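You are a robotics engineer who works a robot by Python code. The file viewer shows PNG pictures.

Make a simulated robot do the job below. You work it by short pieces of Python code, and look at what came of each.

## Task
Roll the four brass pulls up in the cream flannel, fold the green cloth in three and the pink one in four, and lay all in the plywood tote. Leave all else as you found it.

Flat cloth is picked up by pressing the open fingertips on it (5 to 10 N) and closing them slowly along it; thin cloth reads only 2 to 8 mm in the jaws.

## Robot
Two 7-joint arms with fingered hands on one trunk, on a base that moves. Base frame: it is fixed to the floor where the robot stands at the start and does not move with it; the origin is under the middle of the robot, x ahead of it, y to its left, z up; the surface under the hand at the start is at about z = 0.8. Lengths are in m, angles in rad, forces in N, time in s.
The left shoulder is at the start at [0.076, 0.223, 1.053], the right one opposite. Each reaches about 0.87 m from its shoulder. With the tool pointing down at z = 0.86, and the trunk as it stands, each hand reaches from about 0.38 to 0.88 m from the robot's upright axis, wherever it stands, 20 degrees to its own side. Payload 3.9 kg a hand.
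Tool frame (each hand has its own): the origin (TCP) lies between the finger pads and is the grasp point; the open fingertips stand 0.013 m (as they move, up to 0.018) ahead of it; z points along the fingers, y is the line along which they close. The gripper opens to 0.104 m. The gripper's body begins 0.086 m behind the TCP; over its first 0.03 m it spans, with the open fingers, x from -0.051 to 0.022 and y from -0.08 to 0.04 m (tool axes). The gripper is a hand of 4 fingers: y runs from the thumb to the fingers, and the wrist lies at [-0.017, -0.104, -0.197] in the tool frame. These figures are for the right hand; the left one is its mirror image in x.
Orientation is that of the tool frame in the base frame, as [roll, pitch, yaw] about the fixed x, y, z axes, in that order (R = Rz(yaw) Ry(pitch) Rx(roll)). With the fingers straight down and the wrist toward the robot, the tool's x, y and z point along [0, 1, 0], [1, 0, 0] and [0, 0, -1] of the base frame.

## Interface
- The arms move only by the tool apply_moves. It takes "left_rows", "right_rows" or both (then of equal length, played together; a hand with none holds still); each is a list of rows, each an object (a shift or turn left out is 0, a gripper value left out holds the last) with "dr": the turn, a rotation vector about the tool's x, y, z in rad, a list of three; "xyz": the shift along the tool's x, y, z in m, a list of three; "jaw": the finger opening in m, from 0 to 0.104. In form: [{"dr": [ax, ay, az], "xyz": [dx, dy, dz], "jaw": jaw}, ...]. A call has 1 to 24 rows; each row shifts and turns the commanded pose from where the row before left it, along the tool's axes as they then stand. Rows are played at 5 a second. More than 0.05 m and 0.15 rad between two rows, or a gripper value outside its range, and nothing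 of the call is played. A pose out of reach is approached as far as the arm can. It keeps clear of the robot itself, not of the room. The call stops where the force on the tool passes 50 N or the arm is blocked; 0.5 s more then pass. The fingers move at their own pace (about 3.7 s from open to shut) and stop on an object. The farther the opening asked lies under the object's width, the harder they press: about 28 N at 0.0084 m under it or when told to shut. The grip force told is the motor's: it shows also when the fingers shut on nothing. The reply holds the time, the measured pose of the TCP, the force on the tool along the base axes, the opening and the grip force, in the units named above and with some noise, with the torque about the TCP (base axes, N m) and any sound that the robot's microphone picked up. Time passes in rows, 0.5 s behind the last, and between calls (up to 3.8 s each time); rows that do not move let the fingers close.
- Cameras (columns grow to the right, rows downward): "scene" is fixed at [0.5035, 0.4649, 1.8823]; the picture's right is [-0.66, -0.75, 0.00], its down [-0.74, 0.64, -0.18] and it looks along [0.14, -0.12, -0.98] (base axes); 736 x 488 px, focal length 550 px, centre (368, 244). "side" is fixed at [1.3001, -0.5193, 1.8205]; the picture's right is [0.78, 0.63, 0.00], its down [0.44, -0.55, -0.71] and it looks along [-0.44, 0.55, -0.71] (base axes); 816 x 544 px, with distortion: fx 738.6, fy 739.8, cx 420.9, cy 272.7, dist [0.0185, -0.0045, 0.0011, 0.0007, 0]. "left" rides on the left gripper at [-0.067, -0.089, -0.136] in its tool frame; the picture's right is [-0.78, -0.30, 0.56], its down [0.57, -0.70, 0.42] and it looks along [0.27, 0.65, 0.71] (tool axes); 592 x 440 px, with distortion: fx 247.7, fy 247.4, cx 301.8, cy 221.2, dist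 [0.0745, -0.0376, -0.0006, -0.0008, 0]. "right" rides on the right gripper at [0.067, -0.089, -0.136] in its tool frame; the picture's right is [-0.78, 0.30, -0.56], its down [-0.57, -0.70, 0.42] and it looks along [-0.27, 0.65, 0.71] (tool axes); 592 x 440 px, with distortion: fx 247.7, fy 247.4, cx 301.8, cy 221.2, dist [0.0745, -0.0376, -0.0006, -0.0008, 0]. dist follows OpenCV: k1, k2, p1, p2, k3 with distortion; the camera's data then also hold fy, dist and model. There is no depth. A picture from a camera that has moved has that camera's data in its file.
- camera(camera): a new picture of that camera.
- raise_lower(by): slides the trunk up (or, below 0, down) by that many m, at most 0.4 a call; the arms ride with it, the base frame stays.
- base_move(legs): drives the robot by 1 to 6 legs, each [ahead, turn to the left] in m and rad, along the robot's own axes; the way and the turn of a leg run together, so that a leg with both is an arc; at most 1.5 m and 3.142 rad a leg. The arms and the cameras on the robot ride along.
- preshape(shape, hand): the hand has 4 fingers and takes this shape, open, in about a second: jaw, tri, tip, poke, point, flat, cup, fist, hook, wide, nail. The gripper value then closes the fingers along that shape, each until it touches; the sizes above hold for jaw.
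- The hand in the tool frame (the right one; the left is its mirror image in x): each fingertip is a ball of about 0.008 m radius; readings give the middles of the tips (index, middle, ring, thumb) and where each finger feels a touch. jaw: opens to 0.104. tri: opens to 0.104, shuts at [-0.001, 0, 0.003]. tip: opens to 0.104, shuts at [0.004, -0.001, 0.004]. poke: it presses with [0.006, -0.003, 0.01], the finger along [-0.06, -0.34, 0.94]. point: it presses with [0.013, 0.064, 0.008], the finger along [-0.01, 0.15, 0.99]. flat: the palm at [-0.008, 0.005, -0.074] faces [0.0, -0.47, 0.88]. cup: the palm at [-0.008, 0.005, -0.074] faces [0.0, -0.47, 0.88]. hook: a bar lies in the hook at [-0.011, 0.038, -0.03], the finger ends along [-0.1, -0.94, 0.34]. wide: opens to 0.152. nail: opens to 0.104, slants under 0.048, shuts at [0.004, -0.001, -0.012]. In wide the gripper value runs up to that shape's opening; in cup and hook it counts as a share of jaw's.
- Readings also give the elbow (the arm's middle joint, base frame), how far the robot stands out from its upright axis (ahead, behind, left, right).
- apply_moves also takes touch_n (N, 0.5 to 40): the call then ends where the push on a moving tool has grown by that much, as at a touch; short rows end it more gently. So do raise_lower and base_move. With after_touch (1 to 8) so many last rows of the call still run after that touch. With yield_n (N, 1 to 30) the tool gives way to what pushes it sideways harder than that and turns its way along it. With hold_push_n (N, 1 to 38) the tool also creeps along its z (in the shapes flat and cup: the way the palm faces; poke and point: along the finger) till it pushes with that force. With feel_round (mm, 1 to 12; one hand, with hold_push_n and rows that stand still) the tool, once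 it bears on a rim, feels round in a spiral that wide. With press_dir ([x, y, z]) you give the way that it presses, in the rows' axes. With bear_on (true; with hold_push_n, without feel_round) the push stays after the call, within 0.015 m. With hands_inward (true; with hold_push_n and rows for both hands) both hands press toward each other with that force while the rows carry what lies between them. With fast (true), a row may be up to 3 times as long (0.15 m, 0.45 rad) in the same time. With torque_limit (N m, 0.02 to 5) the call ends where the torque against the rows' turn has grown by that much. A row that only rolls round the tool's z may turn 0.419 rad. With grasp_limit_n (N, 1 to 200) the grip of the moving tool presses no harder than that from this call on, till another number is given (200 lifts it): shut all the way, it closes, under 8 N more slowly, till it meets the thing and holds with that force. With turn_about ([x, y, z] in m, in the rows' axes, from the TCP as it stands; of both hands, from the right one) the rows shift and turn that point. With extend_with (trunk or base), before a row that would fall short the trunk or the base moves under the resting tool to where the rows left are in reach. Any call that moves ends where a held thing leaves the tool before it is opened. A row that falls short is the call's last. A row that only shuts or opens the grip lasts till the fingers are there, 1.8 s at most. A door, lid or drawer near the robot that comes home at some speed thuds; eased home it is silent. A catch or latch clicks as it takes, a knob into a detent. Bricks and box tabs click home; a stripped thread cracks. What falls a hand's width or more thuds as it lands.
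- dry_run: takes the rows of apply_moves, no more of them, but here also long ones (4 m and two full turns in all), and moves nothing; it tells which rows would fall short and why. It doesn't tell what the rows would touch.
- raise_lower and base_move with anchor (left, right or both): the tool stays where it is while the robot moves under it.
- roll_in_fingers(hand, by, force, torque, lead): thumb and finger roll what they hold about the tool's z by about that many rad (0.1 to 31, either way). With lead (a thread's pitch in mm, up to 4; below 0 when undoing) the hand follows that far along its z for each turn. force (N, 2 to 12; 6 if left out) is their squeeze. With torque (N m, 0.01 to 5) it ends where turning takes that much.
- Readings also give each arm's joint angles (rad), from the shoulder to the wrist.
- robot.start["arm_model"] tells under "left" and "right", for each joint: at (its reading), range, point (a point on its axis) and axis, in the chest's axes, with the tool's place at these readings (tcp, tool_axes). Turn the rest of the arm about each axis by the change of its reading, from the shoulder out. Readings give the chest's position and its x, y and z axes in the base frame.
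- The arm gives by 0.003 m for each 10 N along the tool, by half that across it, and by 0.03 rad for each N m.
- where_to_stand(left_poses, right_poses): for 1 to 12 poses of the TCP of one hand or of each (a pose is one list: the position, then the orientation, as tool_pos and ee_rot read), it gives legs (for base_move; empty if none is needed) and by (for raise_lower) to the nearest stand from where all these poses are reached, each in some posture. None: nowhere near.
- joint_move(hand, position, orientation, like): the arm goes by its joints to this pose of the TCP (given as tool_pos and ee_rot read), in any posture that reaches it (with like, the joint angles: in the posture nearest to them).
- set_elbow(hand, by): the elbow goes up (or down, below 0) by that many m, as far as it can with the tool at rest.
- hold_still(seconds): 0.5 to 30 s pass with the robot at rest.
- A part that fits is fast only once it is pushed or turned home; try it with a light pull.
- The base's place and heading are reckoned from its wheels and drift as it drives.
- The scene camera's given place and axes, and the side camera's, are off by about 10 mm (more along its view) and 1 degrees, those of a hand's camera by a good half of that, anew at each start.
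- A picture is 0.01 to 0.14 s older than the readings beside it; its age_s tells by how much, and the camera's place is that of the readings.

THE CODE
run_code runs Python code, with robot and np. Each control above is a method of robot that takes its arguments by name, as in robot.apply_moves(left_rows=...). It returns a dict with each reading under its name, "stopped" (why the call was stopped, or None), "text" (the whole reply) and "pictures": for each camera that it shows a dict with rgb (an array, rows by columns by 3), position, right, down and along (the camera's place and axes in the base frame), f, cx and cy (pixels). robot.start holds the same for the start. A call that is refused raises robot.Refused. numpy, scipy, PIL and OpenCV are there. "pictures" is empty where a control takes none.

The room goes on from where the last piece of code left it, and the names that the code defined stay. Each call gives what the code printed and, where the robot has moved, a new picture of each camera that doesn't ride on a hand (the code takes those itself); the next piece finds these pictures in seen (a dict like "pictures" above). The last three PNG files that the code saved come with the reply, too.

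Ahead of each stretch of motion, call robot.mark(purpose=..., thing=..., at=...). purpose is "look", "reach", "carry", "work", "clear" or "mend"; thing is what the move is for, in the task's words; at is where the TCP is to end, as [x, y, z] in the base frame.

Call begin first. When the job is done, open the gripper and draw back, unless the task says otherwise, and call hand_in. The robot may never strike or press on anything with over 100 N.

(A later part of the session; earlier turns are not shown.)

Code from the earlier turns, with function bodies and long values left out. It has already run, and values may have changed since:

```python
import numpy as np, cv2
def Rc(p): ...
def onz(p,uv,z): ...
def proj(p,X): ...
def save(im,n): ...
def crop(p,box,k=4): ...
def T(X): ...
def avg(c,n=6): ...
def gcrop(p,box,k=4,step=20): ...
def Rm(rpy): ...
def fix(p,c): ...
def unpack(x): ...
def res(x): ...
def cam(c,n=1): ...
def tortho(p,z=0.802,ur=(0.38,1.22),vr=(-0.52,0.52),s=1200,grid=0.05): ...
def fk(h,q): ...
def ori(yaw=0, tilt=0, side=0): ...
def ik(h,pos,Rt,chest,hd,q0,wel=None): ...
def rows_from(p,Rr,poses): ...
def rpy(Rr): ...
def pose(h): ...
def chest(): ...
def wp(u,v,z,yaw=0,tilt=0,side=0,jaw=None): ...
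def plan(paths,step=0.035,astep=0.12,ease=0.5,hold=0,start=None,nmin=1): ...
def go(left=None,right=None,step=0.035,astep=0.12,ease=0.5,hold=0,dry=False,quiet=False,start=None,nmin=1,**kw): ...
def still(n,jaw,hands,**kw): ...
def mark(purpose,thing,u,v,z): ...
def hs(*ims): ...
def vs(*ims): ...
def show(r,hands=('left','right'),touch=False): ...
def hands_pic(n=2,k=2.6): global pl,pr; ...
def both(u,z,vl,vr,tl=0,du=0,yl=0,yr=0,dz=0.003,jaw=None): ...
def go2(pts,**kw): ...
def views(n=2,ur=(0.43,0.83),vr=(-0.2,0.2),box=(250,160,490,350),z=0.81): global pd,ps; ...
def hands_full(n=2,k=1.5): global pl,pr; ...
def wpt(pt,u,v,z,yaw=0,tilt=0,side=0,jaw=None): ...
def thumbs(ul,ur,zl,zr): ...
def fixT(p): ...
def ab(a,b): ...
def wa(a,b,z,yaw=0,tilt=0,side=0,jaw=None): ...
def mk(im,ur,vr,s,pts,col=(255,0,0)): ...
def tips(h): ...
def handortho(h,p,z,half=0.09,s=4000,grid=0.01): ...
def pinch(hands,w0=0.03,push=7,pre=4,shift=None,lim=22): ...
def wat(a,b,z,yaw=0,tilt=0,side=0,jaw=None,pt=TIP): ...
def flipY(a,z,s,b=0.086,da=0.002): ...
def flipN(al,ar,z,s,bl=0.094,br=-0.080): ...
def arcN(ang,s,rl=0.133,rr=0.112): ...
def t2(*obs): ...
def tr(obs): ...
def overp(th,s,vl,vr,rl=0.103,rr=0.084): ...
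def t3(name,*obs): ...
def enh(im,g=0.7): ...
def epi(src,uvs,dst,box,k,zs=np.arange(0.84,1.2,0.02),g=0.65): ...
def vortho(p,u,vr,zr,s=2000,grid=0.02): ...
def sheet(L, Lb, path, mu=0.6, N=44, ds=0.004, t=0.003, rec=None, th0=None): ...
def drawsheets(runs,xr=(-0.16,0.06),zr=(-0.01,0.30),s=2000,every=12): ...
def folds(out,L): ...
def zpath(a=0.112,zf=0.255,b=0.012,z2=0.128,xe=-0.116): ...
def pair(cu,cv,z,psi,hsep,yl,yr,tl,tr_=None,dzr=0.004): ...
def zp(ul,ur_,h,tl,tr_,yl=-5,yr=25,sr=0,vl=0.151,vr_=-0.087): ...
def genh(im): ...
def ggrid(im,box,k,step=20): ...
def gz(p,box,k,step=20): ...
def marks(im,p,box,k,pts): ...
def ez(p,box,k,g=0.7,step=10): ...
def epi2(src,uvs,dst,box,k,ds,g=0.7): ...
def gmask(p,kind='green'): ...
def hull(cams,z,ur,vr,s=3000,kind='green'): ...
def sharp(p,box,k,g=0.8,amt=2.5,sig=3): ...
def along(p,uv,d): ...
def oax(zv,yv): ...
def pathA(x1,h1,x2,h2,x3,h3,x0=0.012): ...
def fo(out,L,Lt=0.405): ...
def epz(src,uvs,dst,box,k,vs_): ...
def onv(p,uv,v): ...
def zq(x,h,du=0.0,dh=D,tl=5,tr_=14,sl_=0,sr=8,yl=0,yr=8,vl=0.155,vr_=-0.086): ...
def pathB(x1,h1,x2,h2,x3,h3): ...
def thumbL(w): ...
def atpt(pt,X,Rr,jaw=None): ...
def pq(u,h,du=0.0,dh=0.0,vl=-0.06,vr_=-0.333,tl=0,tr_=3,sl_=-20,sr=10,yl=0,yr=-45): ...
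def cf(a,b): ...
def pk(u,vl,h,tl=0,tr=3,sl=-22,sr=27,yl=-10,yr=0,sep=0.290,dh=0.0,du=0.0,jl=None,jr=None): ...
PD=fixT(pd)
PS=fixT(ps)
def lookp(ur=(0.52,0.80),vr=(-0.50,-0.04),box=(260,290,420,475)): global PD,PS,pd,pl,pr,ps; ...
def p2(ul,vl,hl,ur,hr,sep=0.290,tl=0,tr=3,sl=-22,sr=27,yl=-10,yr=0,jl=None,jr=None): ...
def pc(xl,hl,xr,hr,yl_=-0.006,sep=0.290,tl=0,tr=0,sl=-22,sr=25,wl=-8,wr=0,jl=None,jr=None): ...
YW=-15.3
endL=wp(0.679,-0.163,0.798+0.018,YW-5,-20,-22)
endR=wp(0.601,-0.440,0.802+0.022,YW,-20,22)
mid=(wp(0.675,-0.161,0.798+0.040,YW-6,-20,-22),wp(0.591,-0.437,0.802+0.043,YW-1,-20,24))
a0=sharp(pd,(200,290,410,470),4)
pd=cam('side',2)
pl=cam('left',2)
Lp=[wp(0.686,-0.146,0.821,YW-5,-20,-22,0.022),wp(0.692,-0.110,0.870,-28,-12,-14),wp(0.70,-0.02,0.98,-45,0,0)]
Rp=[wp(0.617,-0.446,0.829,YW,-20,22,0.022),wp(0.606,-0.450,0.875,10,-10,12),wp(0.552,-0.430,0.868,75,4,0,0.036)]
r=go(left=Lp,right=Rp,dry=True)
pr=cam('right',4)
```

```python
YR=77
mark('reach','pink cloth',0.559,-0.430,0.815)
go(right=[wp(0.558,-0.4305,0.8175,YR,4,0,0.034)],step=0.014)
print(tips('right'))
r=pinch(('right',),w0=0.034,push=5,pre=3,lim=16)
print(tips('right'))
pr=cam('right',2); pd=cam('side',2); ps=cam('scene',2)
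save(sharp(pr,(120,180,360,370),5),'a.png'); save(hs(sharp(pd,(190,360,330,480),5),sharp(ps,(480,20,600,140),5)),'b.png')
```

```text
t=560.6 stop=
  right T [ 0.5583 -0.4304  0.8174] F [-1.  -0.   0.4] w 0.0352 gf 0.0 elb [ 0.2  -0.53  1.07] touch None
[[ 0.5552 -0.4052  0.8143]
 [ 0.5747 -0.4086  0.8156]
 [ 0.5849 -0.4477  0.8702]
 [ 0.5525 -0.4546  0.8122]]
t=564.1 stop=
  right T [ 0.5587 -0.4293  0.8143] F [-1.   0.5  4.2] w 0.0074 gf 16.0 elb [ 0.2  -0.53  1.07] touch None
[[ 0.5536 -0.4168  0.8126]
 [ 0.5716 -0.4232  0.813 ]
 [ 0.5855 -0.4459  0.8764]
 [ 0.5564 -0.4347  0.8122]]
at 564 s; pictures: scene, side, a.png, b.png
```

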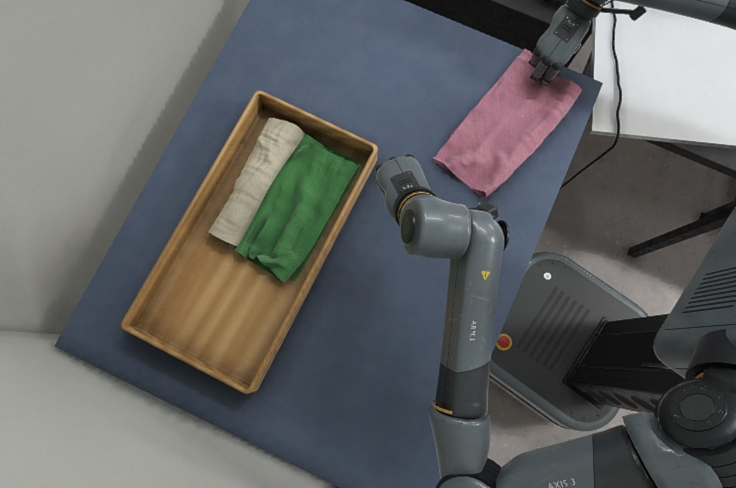

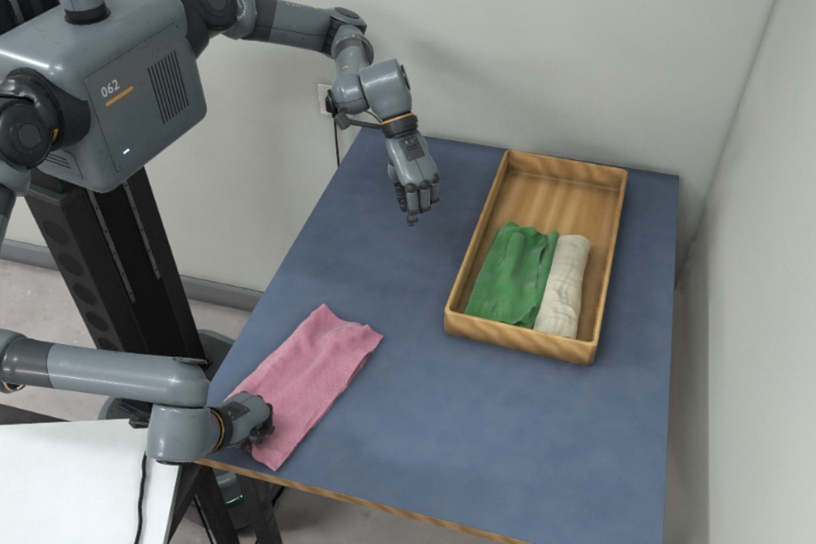

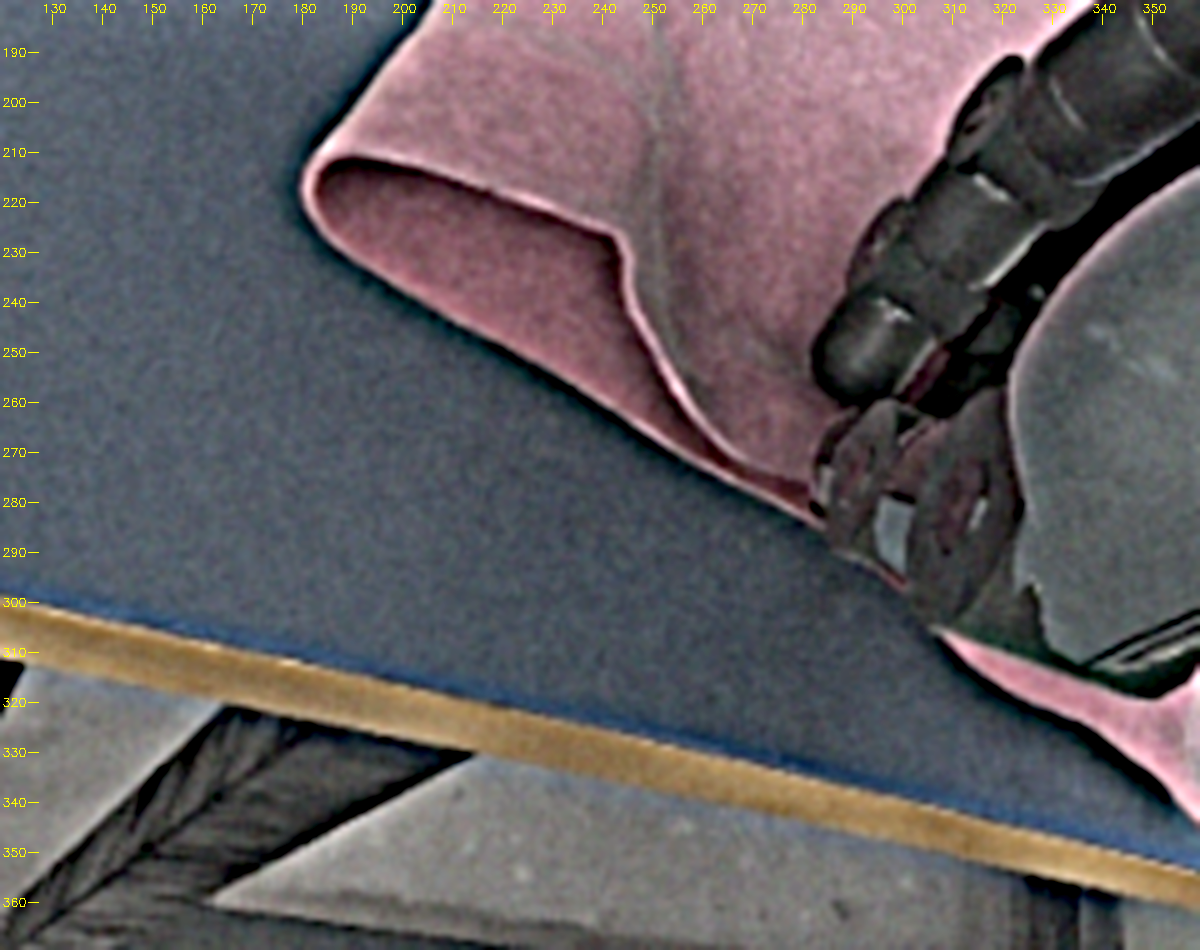

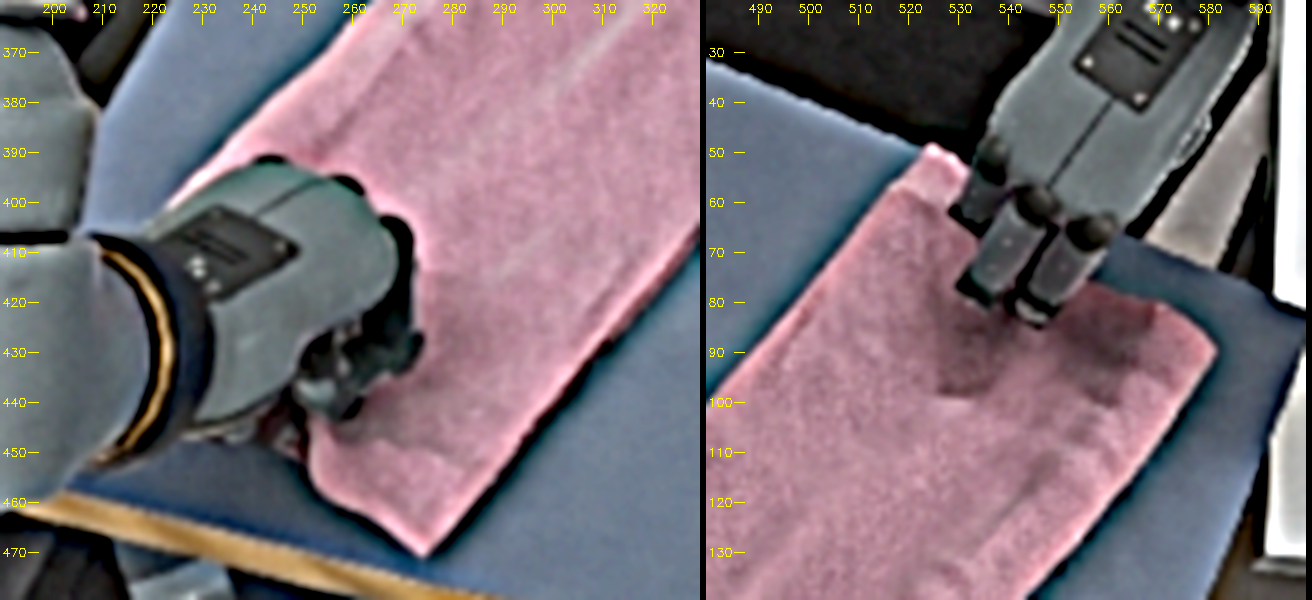

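```python
a2=np.radians(YR); f2=np.array([np.cos(a2),np.sin(a2)]); P0=np.array([0.5587,-0.4293])
def pf(s,h,tilt=4,off=0.0,jaw=None,yaw=None,side=0):
    q=P0+s*f2+off*np.array([f2[1],-f2[0]])
    return wp(q[0],q[1],0.802+h,YR if yaw is None else yaw,tilt,side,jaw)
mark('work','pink cloth',*T(pf(0.008,0.052)[0]))
go(right=[pf(0.002,0.028),pf(0.008,0.052)],step=0.010)
pr=cam('right',2); pd=cam('side',2); ps=cam('scene',2); pl=cam('left',2)
save(sharp(pr,(120,180,400,400),4),'a.png'); save(hs(sharp(pd,(190,360,330,480),5),sharp(ps,(480,20,600,140),5)),'b.png')
```

```text
t=565.5 stop=
  right T [ 0.5592 -0.4221  0.8517] F [-1.3  1.   0.1] w 0.0059 gf 16.0 elb [ 0.2  -0.53  1.08] touch None
at 566 s; pictures: scene, side, a.png, b.png
```

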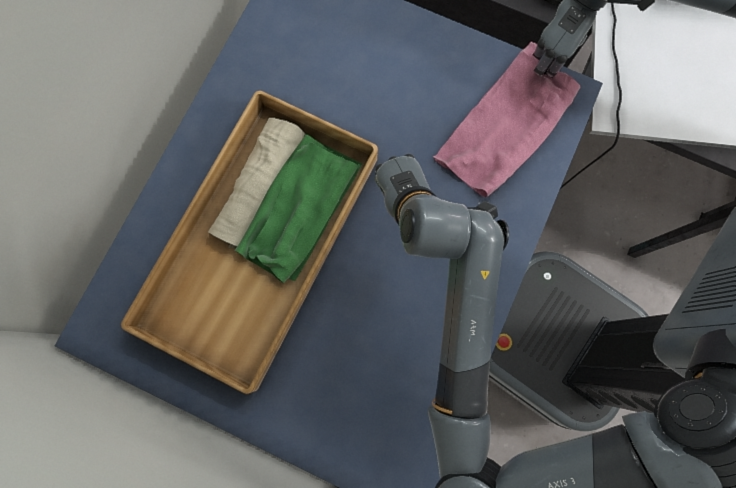

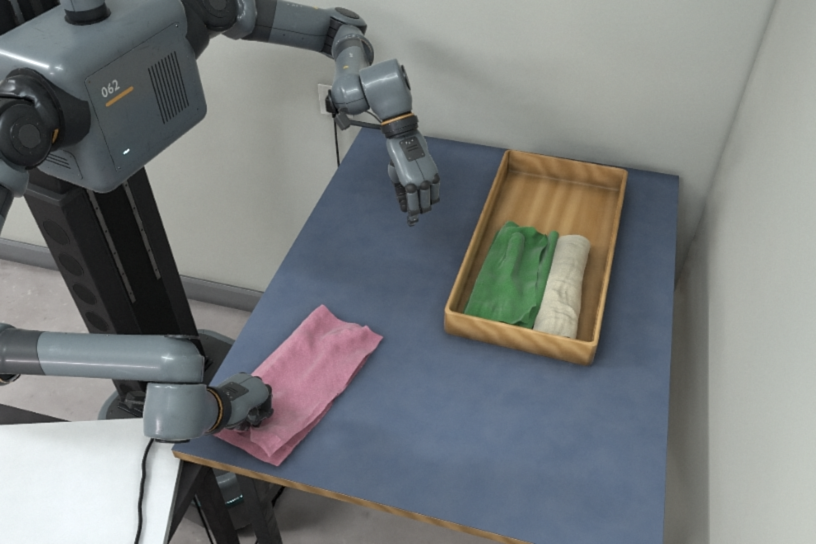

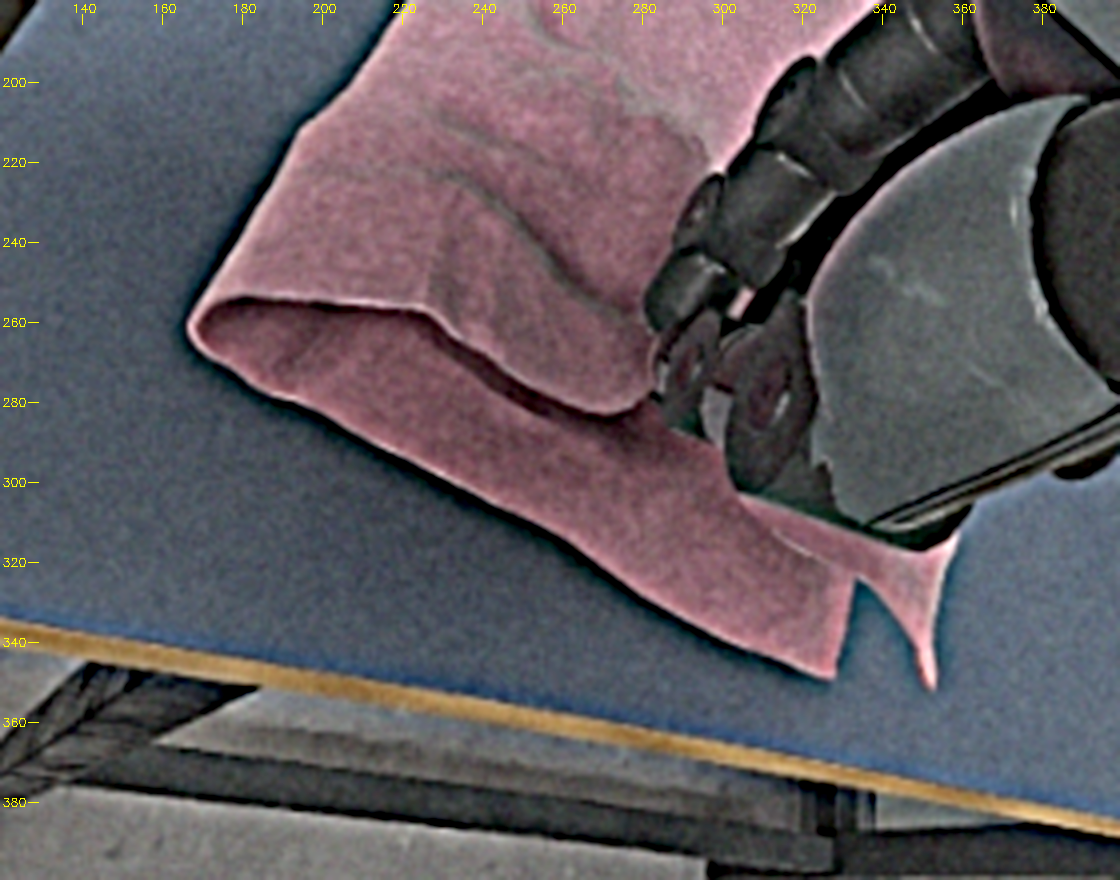

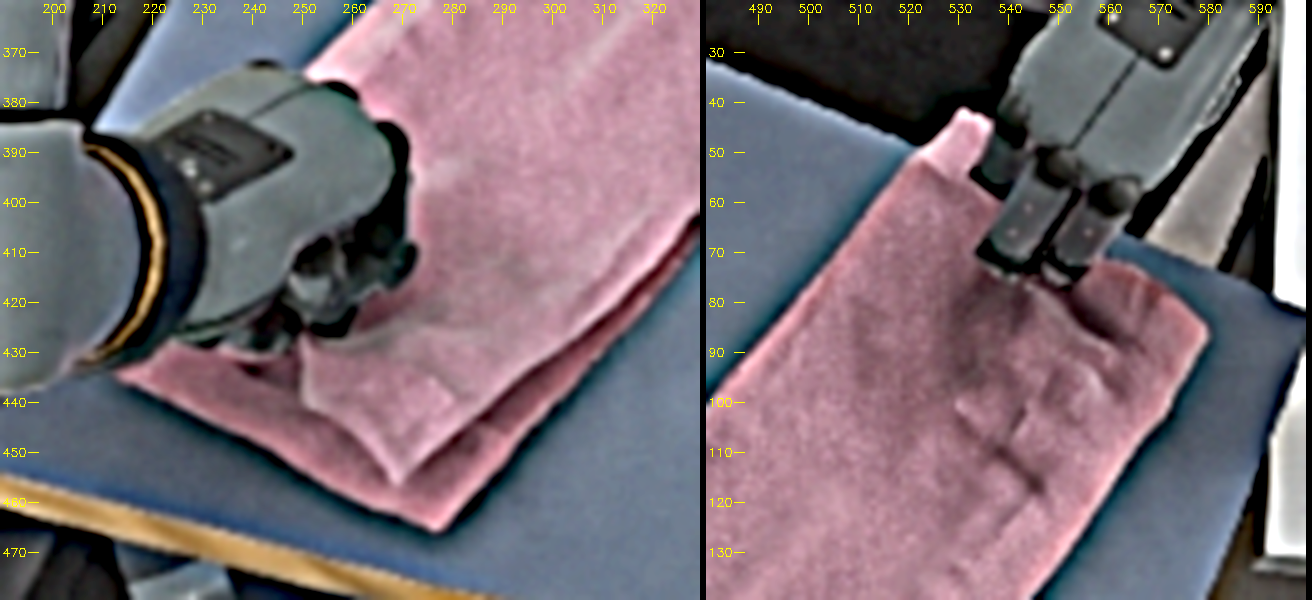

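```python
pl=cam('left',6); ps=cam('scene',6); PS=fixT(ps); pd=cam('side',4); PD=fixT(pd); pr=cam('right',3)
save(vs(ez(pl,(400,185,570,260),8,0.5),ez(ps,(420,140,590,215),8,0.5)),'a.png')
save(enh(pr['rgb']),'b.png')
t3('deskcorner',(PD,(190,416)),(PS,(592,133)))
print(T(pl['position']),T(PS['position']))
save(enh(pl['rgb']),'c.png')
```

```text
deskcorner [ 0.4141 -0.3823  0.7506] [0.0018 0.0018]
[ 0.5885 -0.0111  1.1116] [0.6518 0.2339 1.8622]
at 566 s; pictures: a.png, b.png, c.png
```

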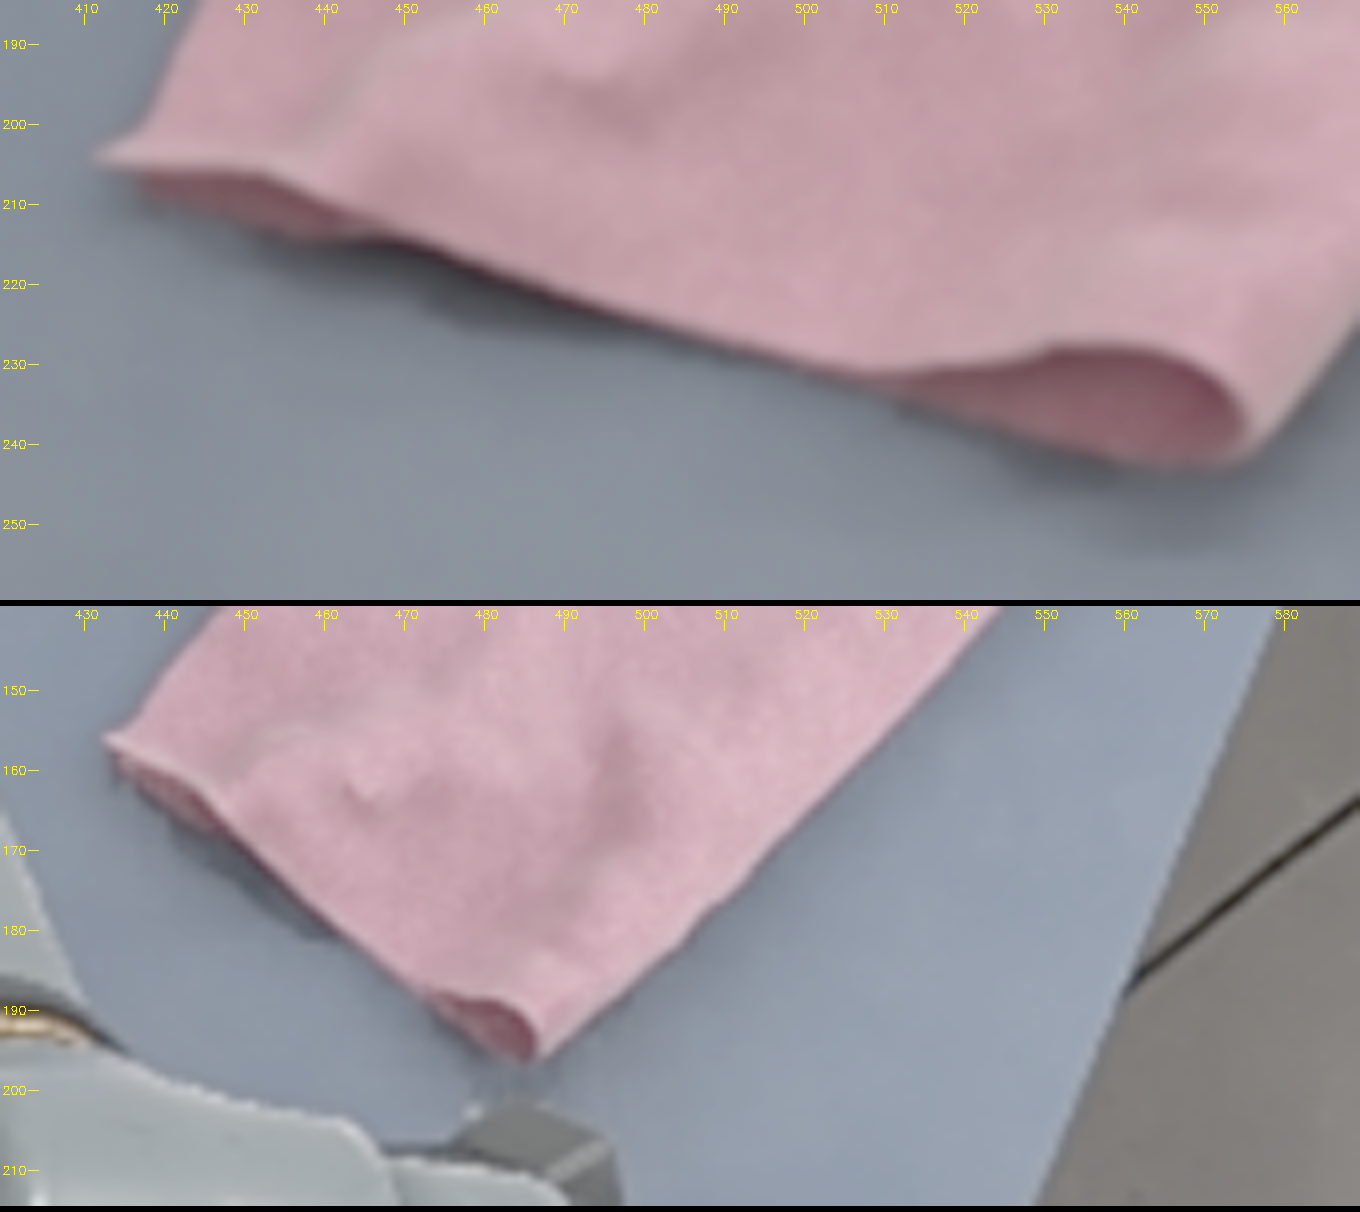

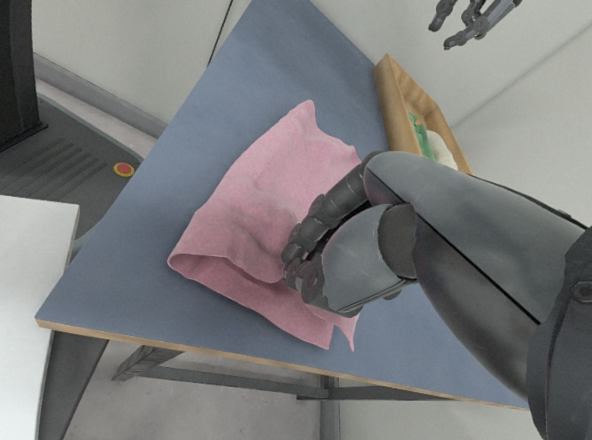

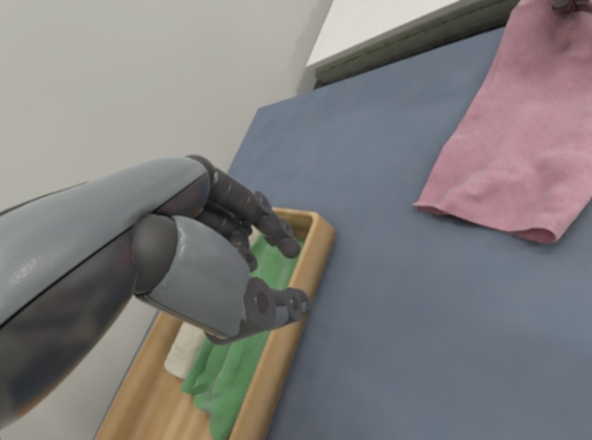

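```python
pts=[(411.5,204),(433,206),(439,214),(448,213.5),(462,219),(480,225),(500,230),(545,243)]
for uv in pts: print(uv,[T(onz(pl,uv,z)).round(3).tolist() for z in (0.80,0.81,0.82)])
def epzz(src,uvs,dst,box,k,zs,g=0.7):
    im=enh(crop(dst,box,k),g).copy(); cols=[(255,0,0),(255,255,0),(0,255,255),(255,0,255),(255,255,255),(0,0,255),(0,0,0),(0,255,0)]
    for j,uv in enumerate(uvs):
        P=np.array([onz(src,uv,z) for z in zs]); q=(proj(dst,P)-np.array(box[:2])+0.5)*k
        for i in range(len(zs)):
            cv2.circle(im,tuple(q[i].astype(int).tolist()),3,cols[j%8],-1); cv2.putText(im,'%d'%round((zs[i]-0.798)*1000),tuple((q[i].astype(int)+4).tolist()),0,0.4,cols[j%8],1)
    return im
save(epzz(pl,pts,PD,(305,285,400,350),14,[0.798,0.803,0.808,0.813,0.818,0.823]),'a.png')
save(epzz(pl,pts,pr,(290,85,375,175),12,[0.798,0.803,0.808,0.813,0.818,0.823]),'b.png')
```

```text
(411.5, 204) [[0.694, -0.173, 0.8], [0.691, -0.168, 0.81], [0.688, -0.163, 0.82]]
(433, 206) [[0.669, -0.172, 0.8], [0.666, -0.167, 0.81], [0.664, -0.162, 0.82]]
(439, 214) [[0.66, -0.161, 0.8], [0.658, -0.156, 0.81], [0.655, -0.152, 0.82]]
(448, 213.5) [[0.651, -0.163, 0.8], [0.649, -0.158, 0.81], [0.647, -0.153, 0.82]]
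(462, 219) [[0.636, -0.157, 0.8], [0.634, -0.152, 0.81], [0.633, -0.148, 0.82]]
(480, 225) [[0.618, -0.151, 0.8], [0.618, -0.147, 0.81], [0.617, -0.142, 0.82]]
(500, 230) [[0.601, -0.148, 0.8], [0.601, -0.143, 0.81], [0.6, -0.139, 0.82]]
(545, 243) [[0.567, -0.139, 0.8], [0.568, -0.135, 0.81], [0.568, -0.13, 0.82]]
at 566 s; pictures: a.png, b.png
```

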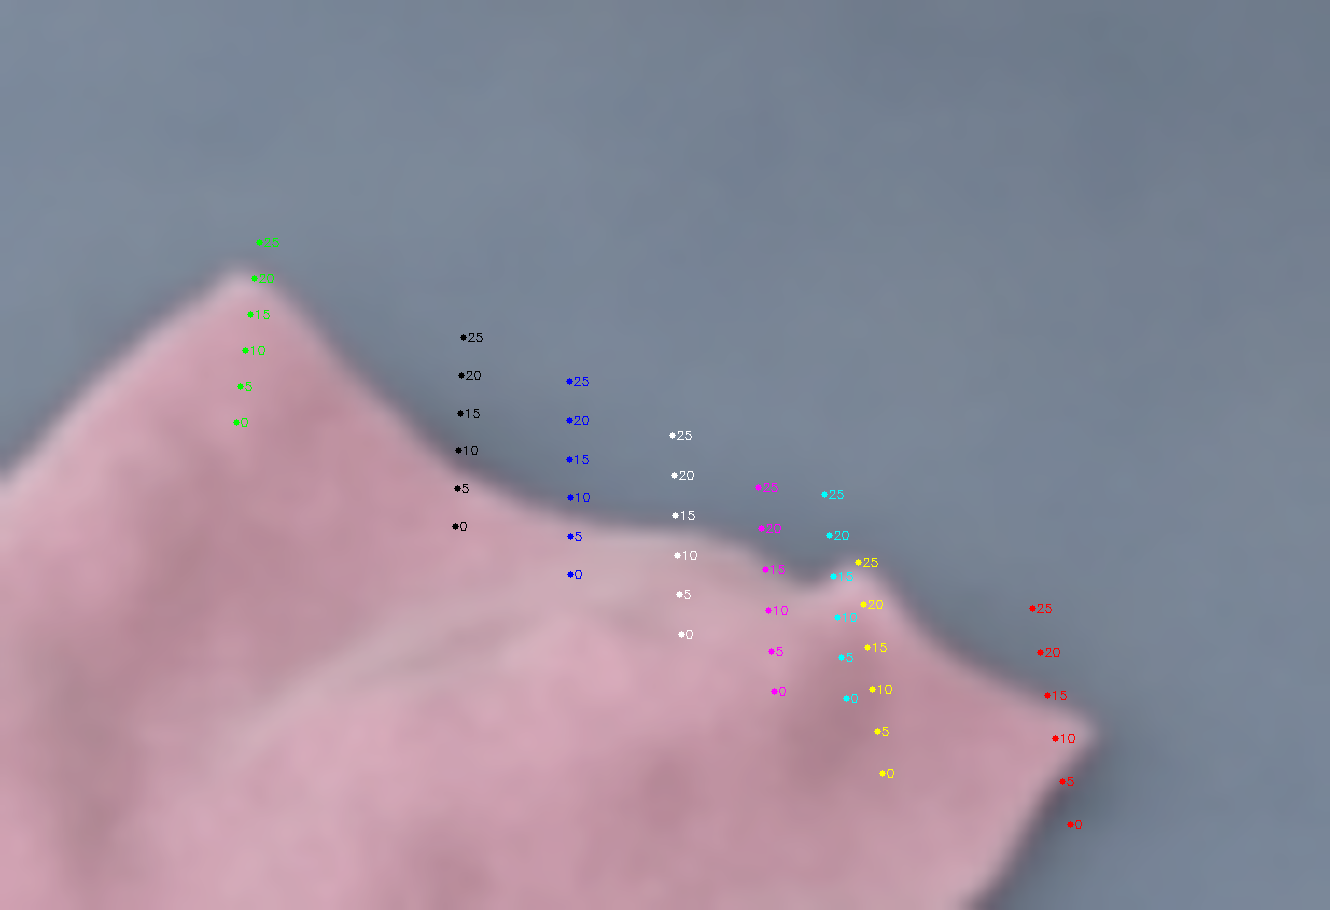

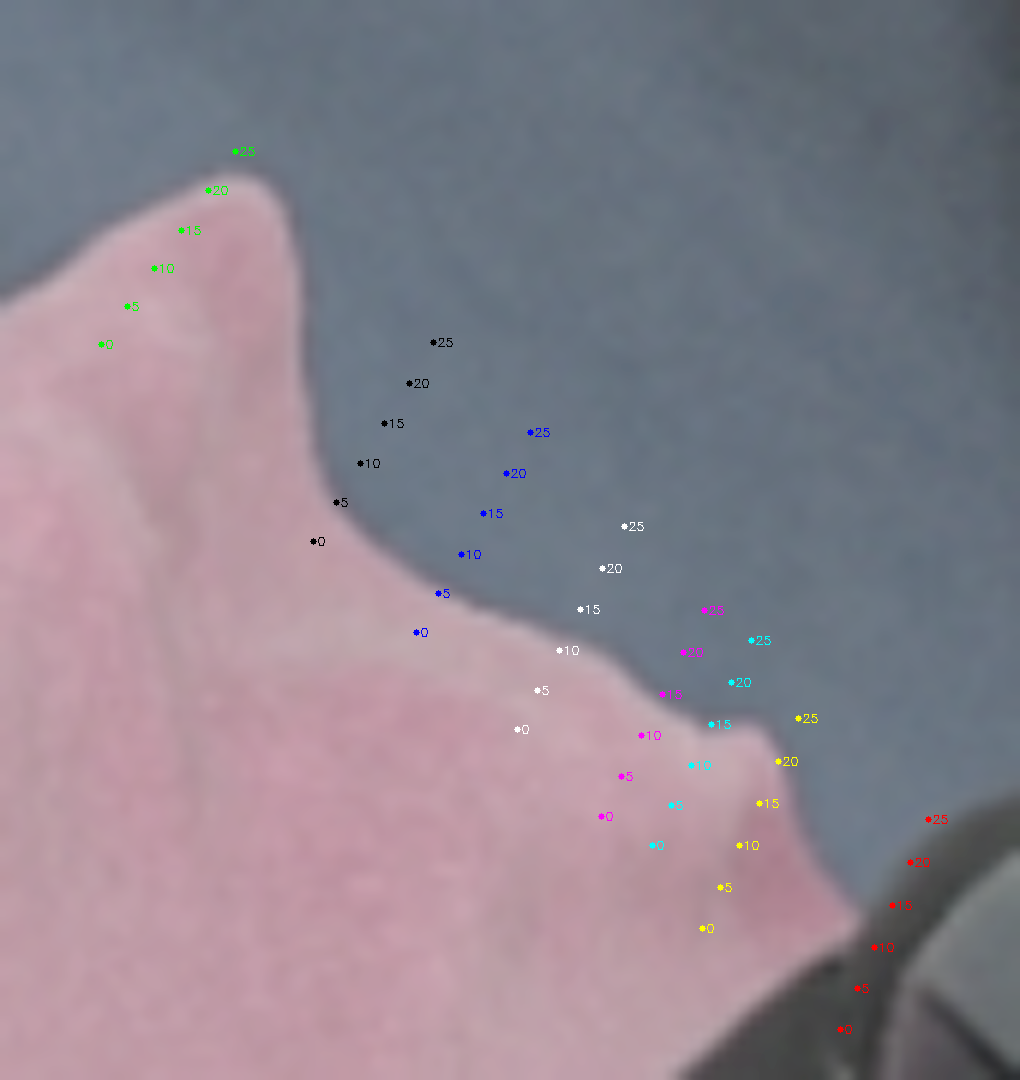

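```python
show(robot.hold_still(seconds=0.5))
pl=cam('left',3)
pT,RT=pose('left')
def camat(w):
    q=dict(pl); Rr=w[1]@RT.T
    q['position']=w[0]+Rr@(np.array(pl['position'])-pT)
    for k in ('right','down','along'): q[k]=Rr@np.array(pl[k])
    return q
c533=camat(wp(0.6894,-0.0803,1.1373,-20,0,-32)); c530=camat(wp(0.6906,-0.0593,1.1803,0,0,-20)); c547=camat(wp(0.561,-0.0997,0.9828,-10,-8,-24)); c539=camat(wp(0.6346,-0.1154,1.0268,-10,0,-22))
X=t3('farcorner',(pl,(308,66)),(c533,(358,155.5)),(c530,(476,138)),(c547,(389,47)),(c539,(404,103)))
print('near corner',T(onz(c533,(535,249),X[2])))
X2=t3('shelfcorner',(c533,(343,174)),(c530,(450,160)))
print(T(onz(c533,(526,291),X2[2])))
```

```text
t=566.3 stop=
  left T [ 0.6994 -0.021   0.9806] F [ 0.3 -0.1 -0.1] w 0.0215 gf 0.0 elb [0.45 0.35 1.1 ] touch None
  right T [ 0.5592 -0.4223  0.8512] F [-1.3  0.8 -0. ] w 0.0059 gf 15.9 elb [ 0.2  -0.53  1.08] touch None
farcorner [ 1.1693 -0.7096  0.7112] [0.005  0.0054 0.0017 0.0008 0.0065]
near corner [ 0.5748 -0.7356  0.7112]
shelfcorner [ 1.1834 -0.6446  0.6463] [0.0019 0.0019]
[ 0.5267 -0.6591  0.6463]
at 566 s; pictures: scene, side
```

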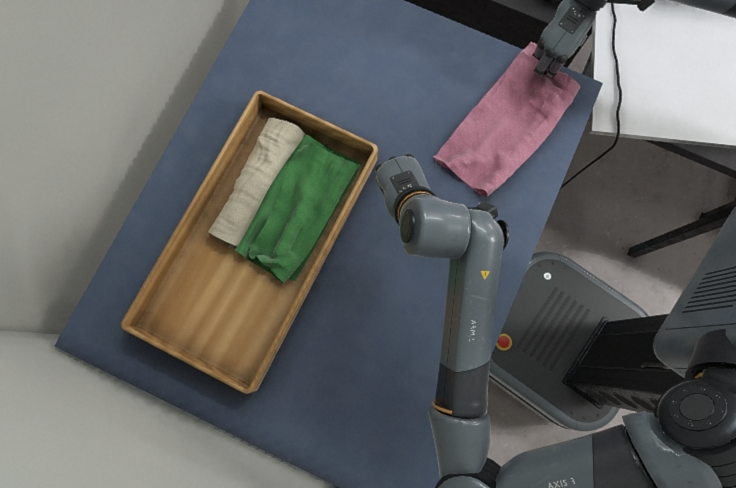

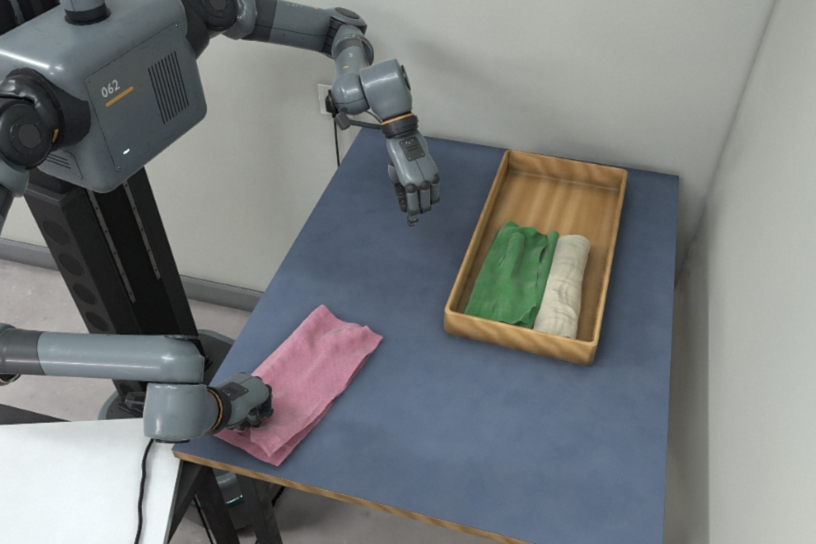

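```python
mark('mend','pink cloth',0.560,-0.458,0.818)
go(right=[wp(0.559,-0.4285,0.824,YR,4,0),wp(0.559,-0.440,0.817,YR,6,0),wp(0.560,-0.459,0.8165,YR+1,10,0)],step=0.008)
pr=cam('right',2); pd=cam('side',3); ps=cam('scene',3); PD=fixT(pd); PS=fixT(ps)
save(hs(tortho(PD,0.802,(0.42,0.74),(-0.54,-0.10),2000,0.02),tortho(PS,0.802,(0.42,0.74),(-0.54,-0.10),2000,0.02)),'a.png')
save(sharp(pr,(120,160,420,400),4),'b.png')
```

```text
t=568.4 stop=
  right T [ 0.5606 -0.4584  0.8168] F [-0.7  0.5  0.3] w 0.0059 gf 16.1 elb [ 0.21 -0.52  1.07] touch None
at 568 s; pictures: scene, side, a.png, b.png
```

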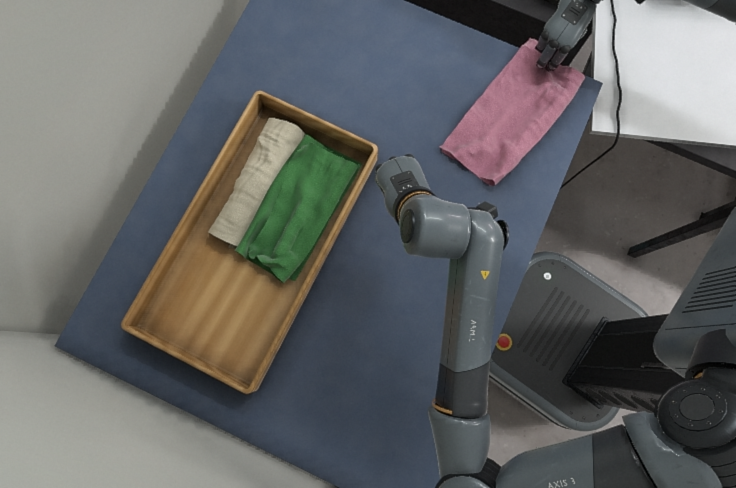

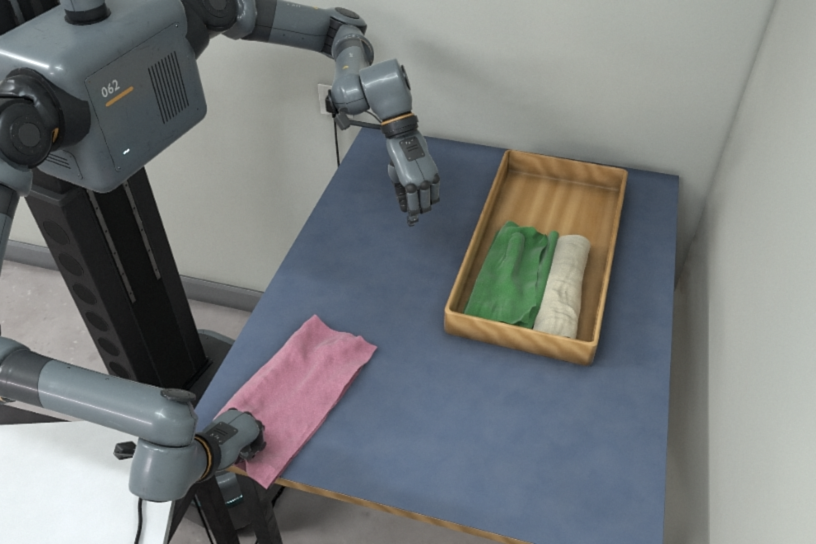

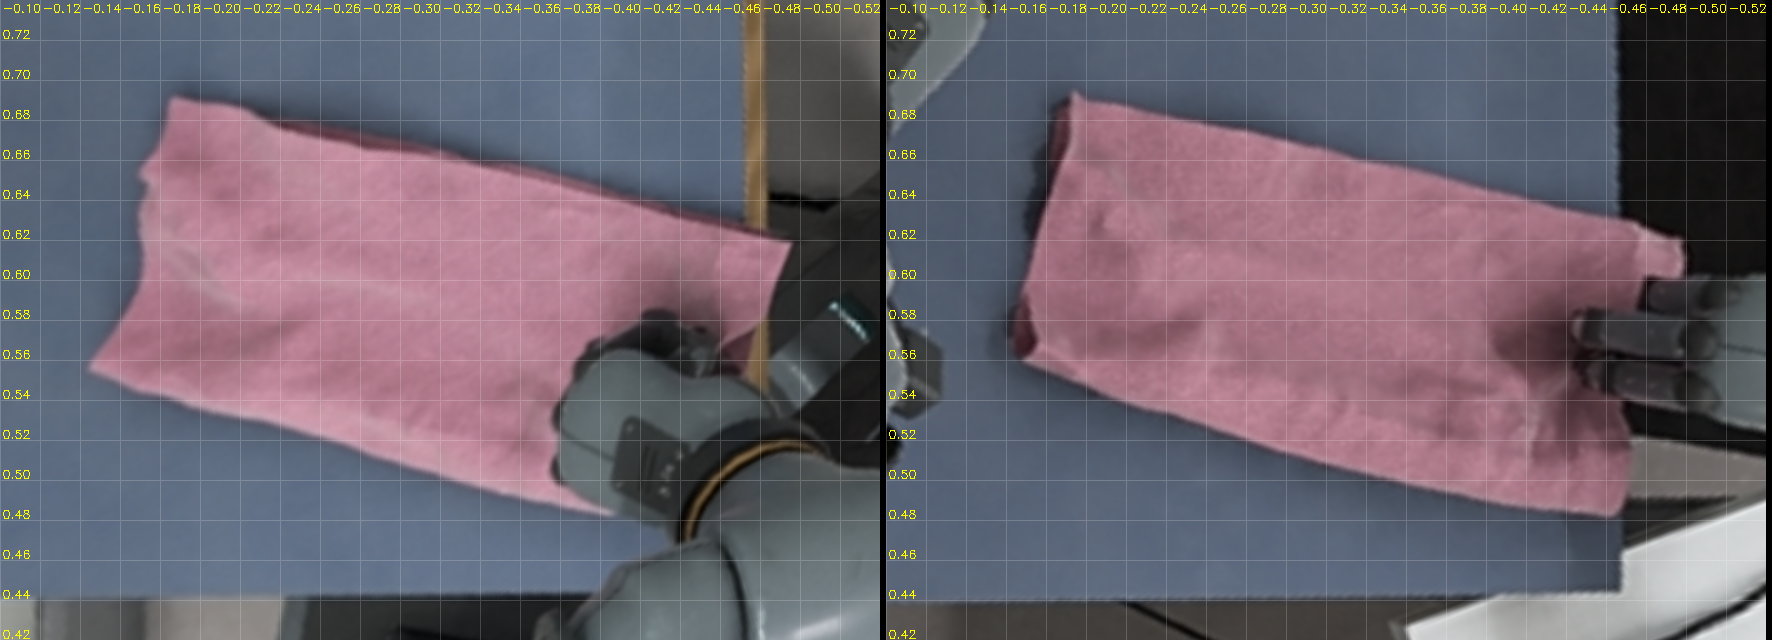

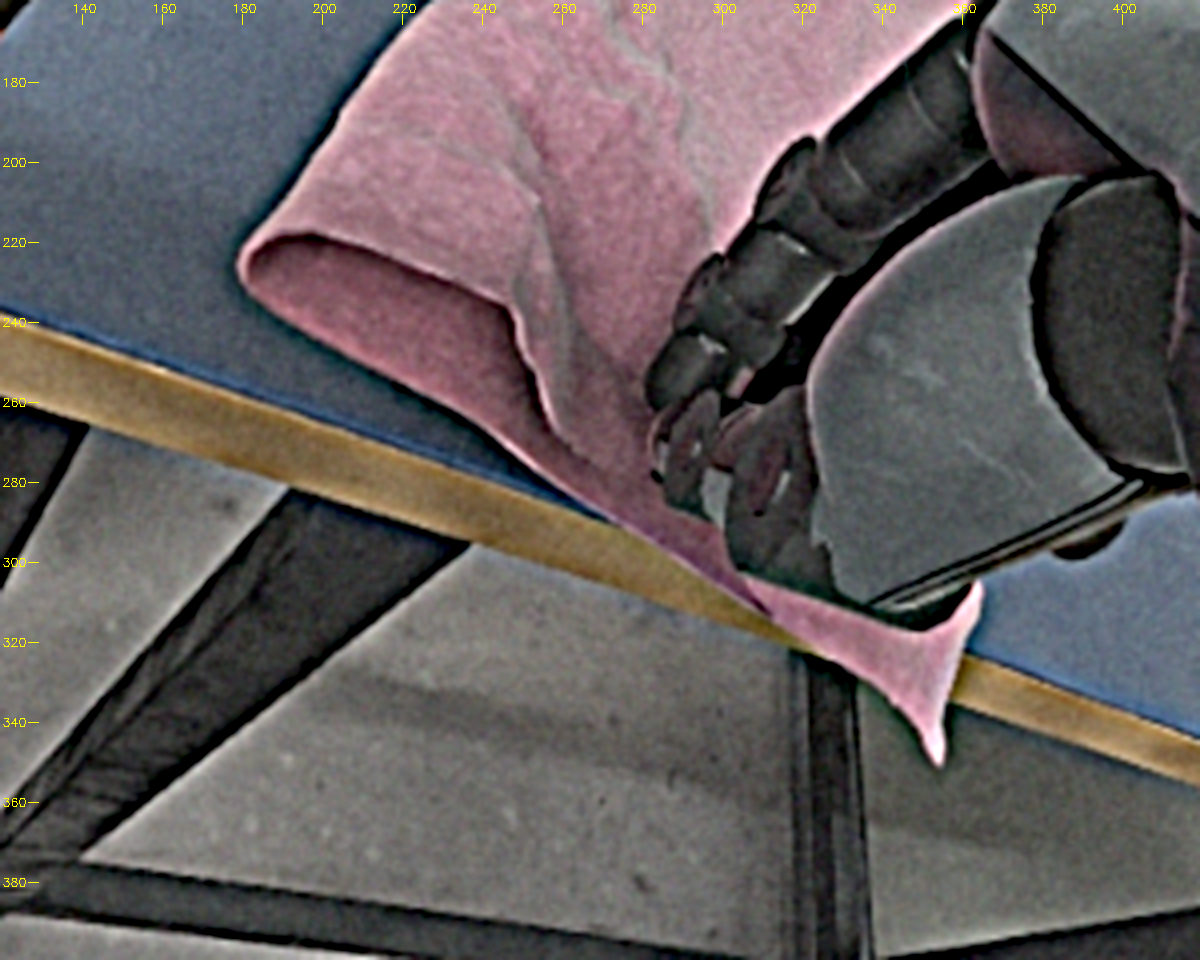

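```python
YR=80
def Fpt(w): return np.array([-0.002,w/2+0.007,0.003])
def fp(u,v,z,tilt,w,jaw='same',yaw=None): return atpt(Fpt(w),(u,v,z),ori(YR if yaw is None else yaw,tilt,0),w if jaw=='same' else jaw)
p,Rr=pose('right'); print(T(p+Rr@Fpt(0.005)),tips('right'))
A=[fp(0.565,-0.461,0.817,17,0.005,None,79),fp(0.565,-0.472,0.818,26,0.005,None)]
B=[fp(0.565,-0.471,0.818,29,0.012),fp(0.565,-0.470,0.818,32,0.018),fp(0.565,-0.469,0.8175,35,0.023),fp(0.565,-0.469,0.817,38,0.028),fp(0.565,-0.469,0.817,40,0.033),fp(0.565,-0.469,0.817,42,0.038)]
r=go(right=A+B,dry=True)
if 'every row' in r['text']:
    mark('mend','pink cloth',*T(B[-1][0]))
    rowsA,_=plan({'right':A},step=0.008,astep=0.06,ease=0.3)
    rows=rowsA['right']+rows_from(A[-1][0],A[-1][1],B+[B[-1]])
    print(len(rows)); r=show(robot.apply_moves(right_rows=rows),('right',),touch=True)
    print(tips('right'))
    pr=cam('right',2); pd=cam('side',3); ps=cam('scene',3); PD=fixT(pd); PS=fixT(ps)
    save(hs(sharp(pd,(180,400,320,520),6),sharp(ps,(490,0,610,120),6)),'a.png')
    save(sharp(pr,(120,160,420,400),4),'b.png')
```

```text
[ 0.5647 -0.4491  0.8155] [[ 0.5547 -0.451   0.816 ]
 [ 0.5736 -0.4524  0.8159]
 [ 0.5866 -0.4797  0.8805]
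 [ 0.5582 -0.4628  0.816 ]]
DRY 6 rows: every row is in reach
right fingertips at the last pose, as now bent (base frame): [[0.697, -0.232, 0.805], [0.714, -0.227, 0.806], [0.745, -0.275, 0.848], [0.705, -0.239, 0.8]]
13
t=571.3 stop=
  right T [ 0.5588 -0.4888  0.8043] F [0.6 1.3 0.6] w 0.0363 gf 0.1 elb [ 0.34 -0.48  1.08] touch None
[[ 0.554  -0.4646  0.8183]
 [ 0.5731 -0.4687  0.8184]
 [ 0.5813 -0.5343  0.8415]
 [ 0.5555 -0.5077  0.7843]]
at 571 s; pictures: scene, side, a.png, b.png
```

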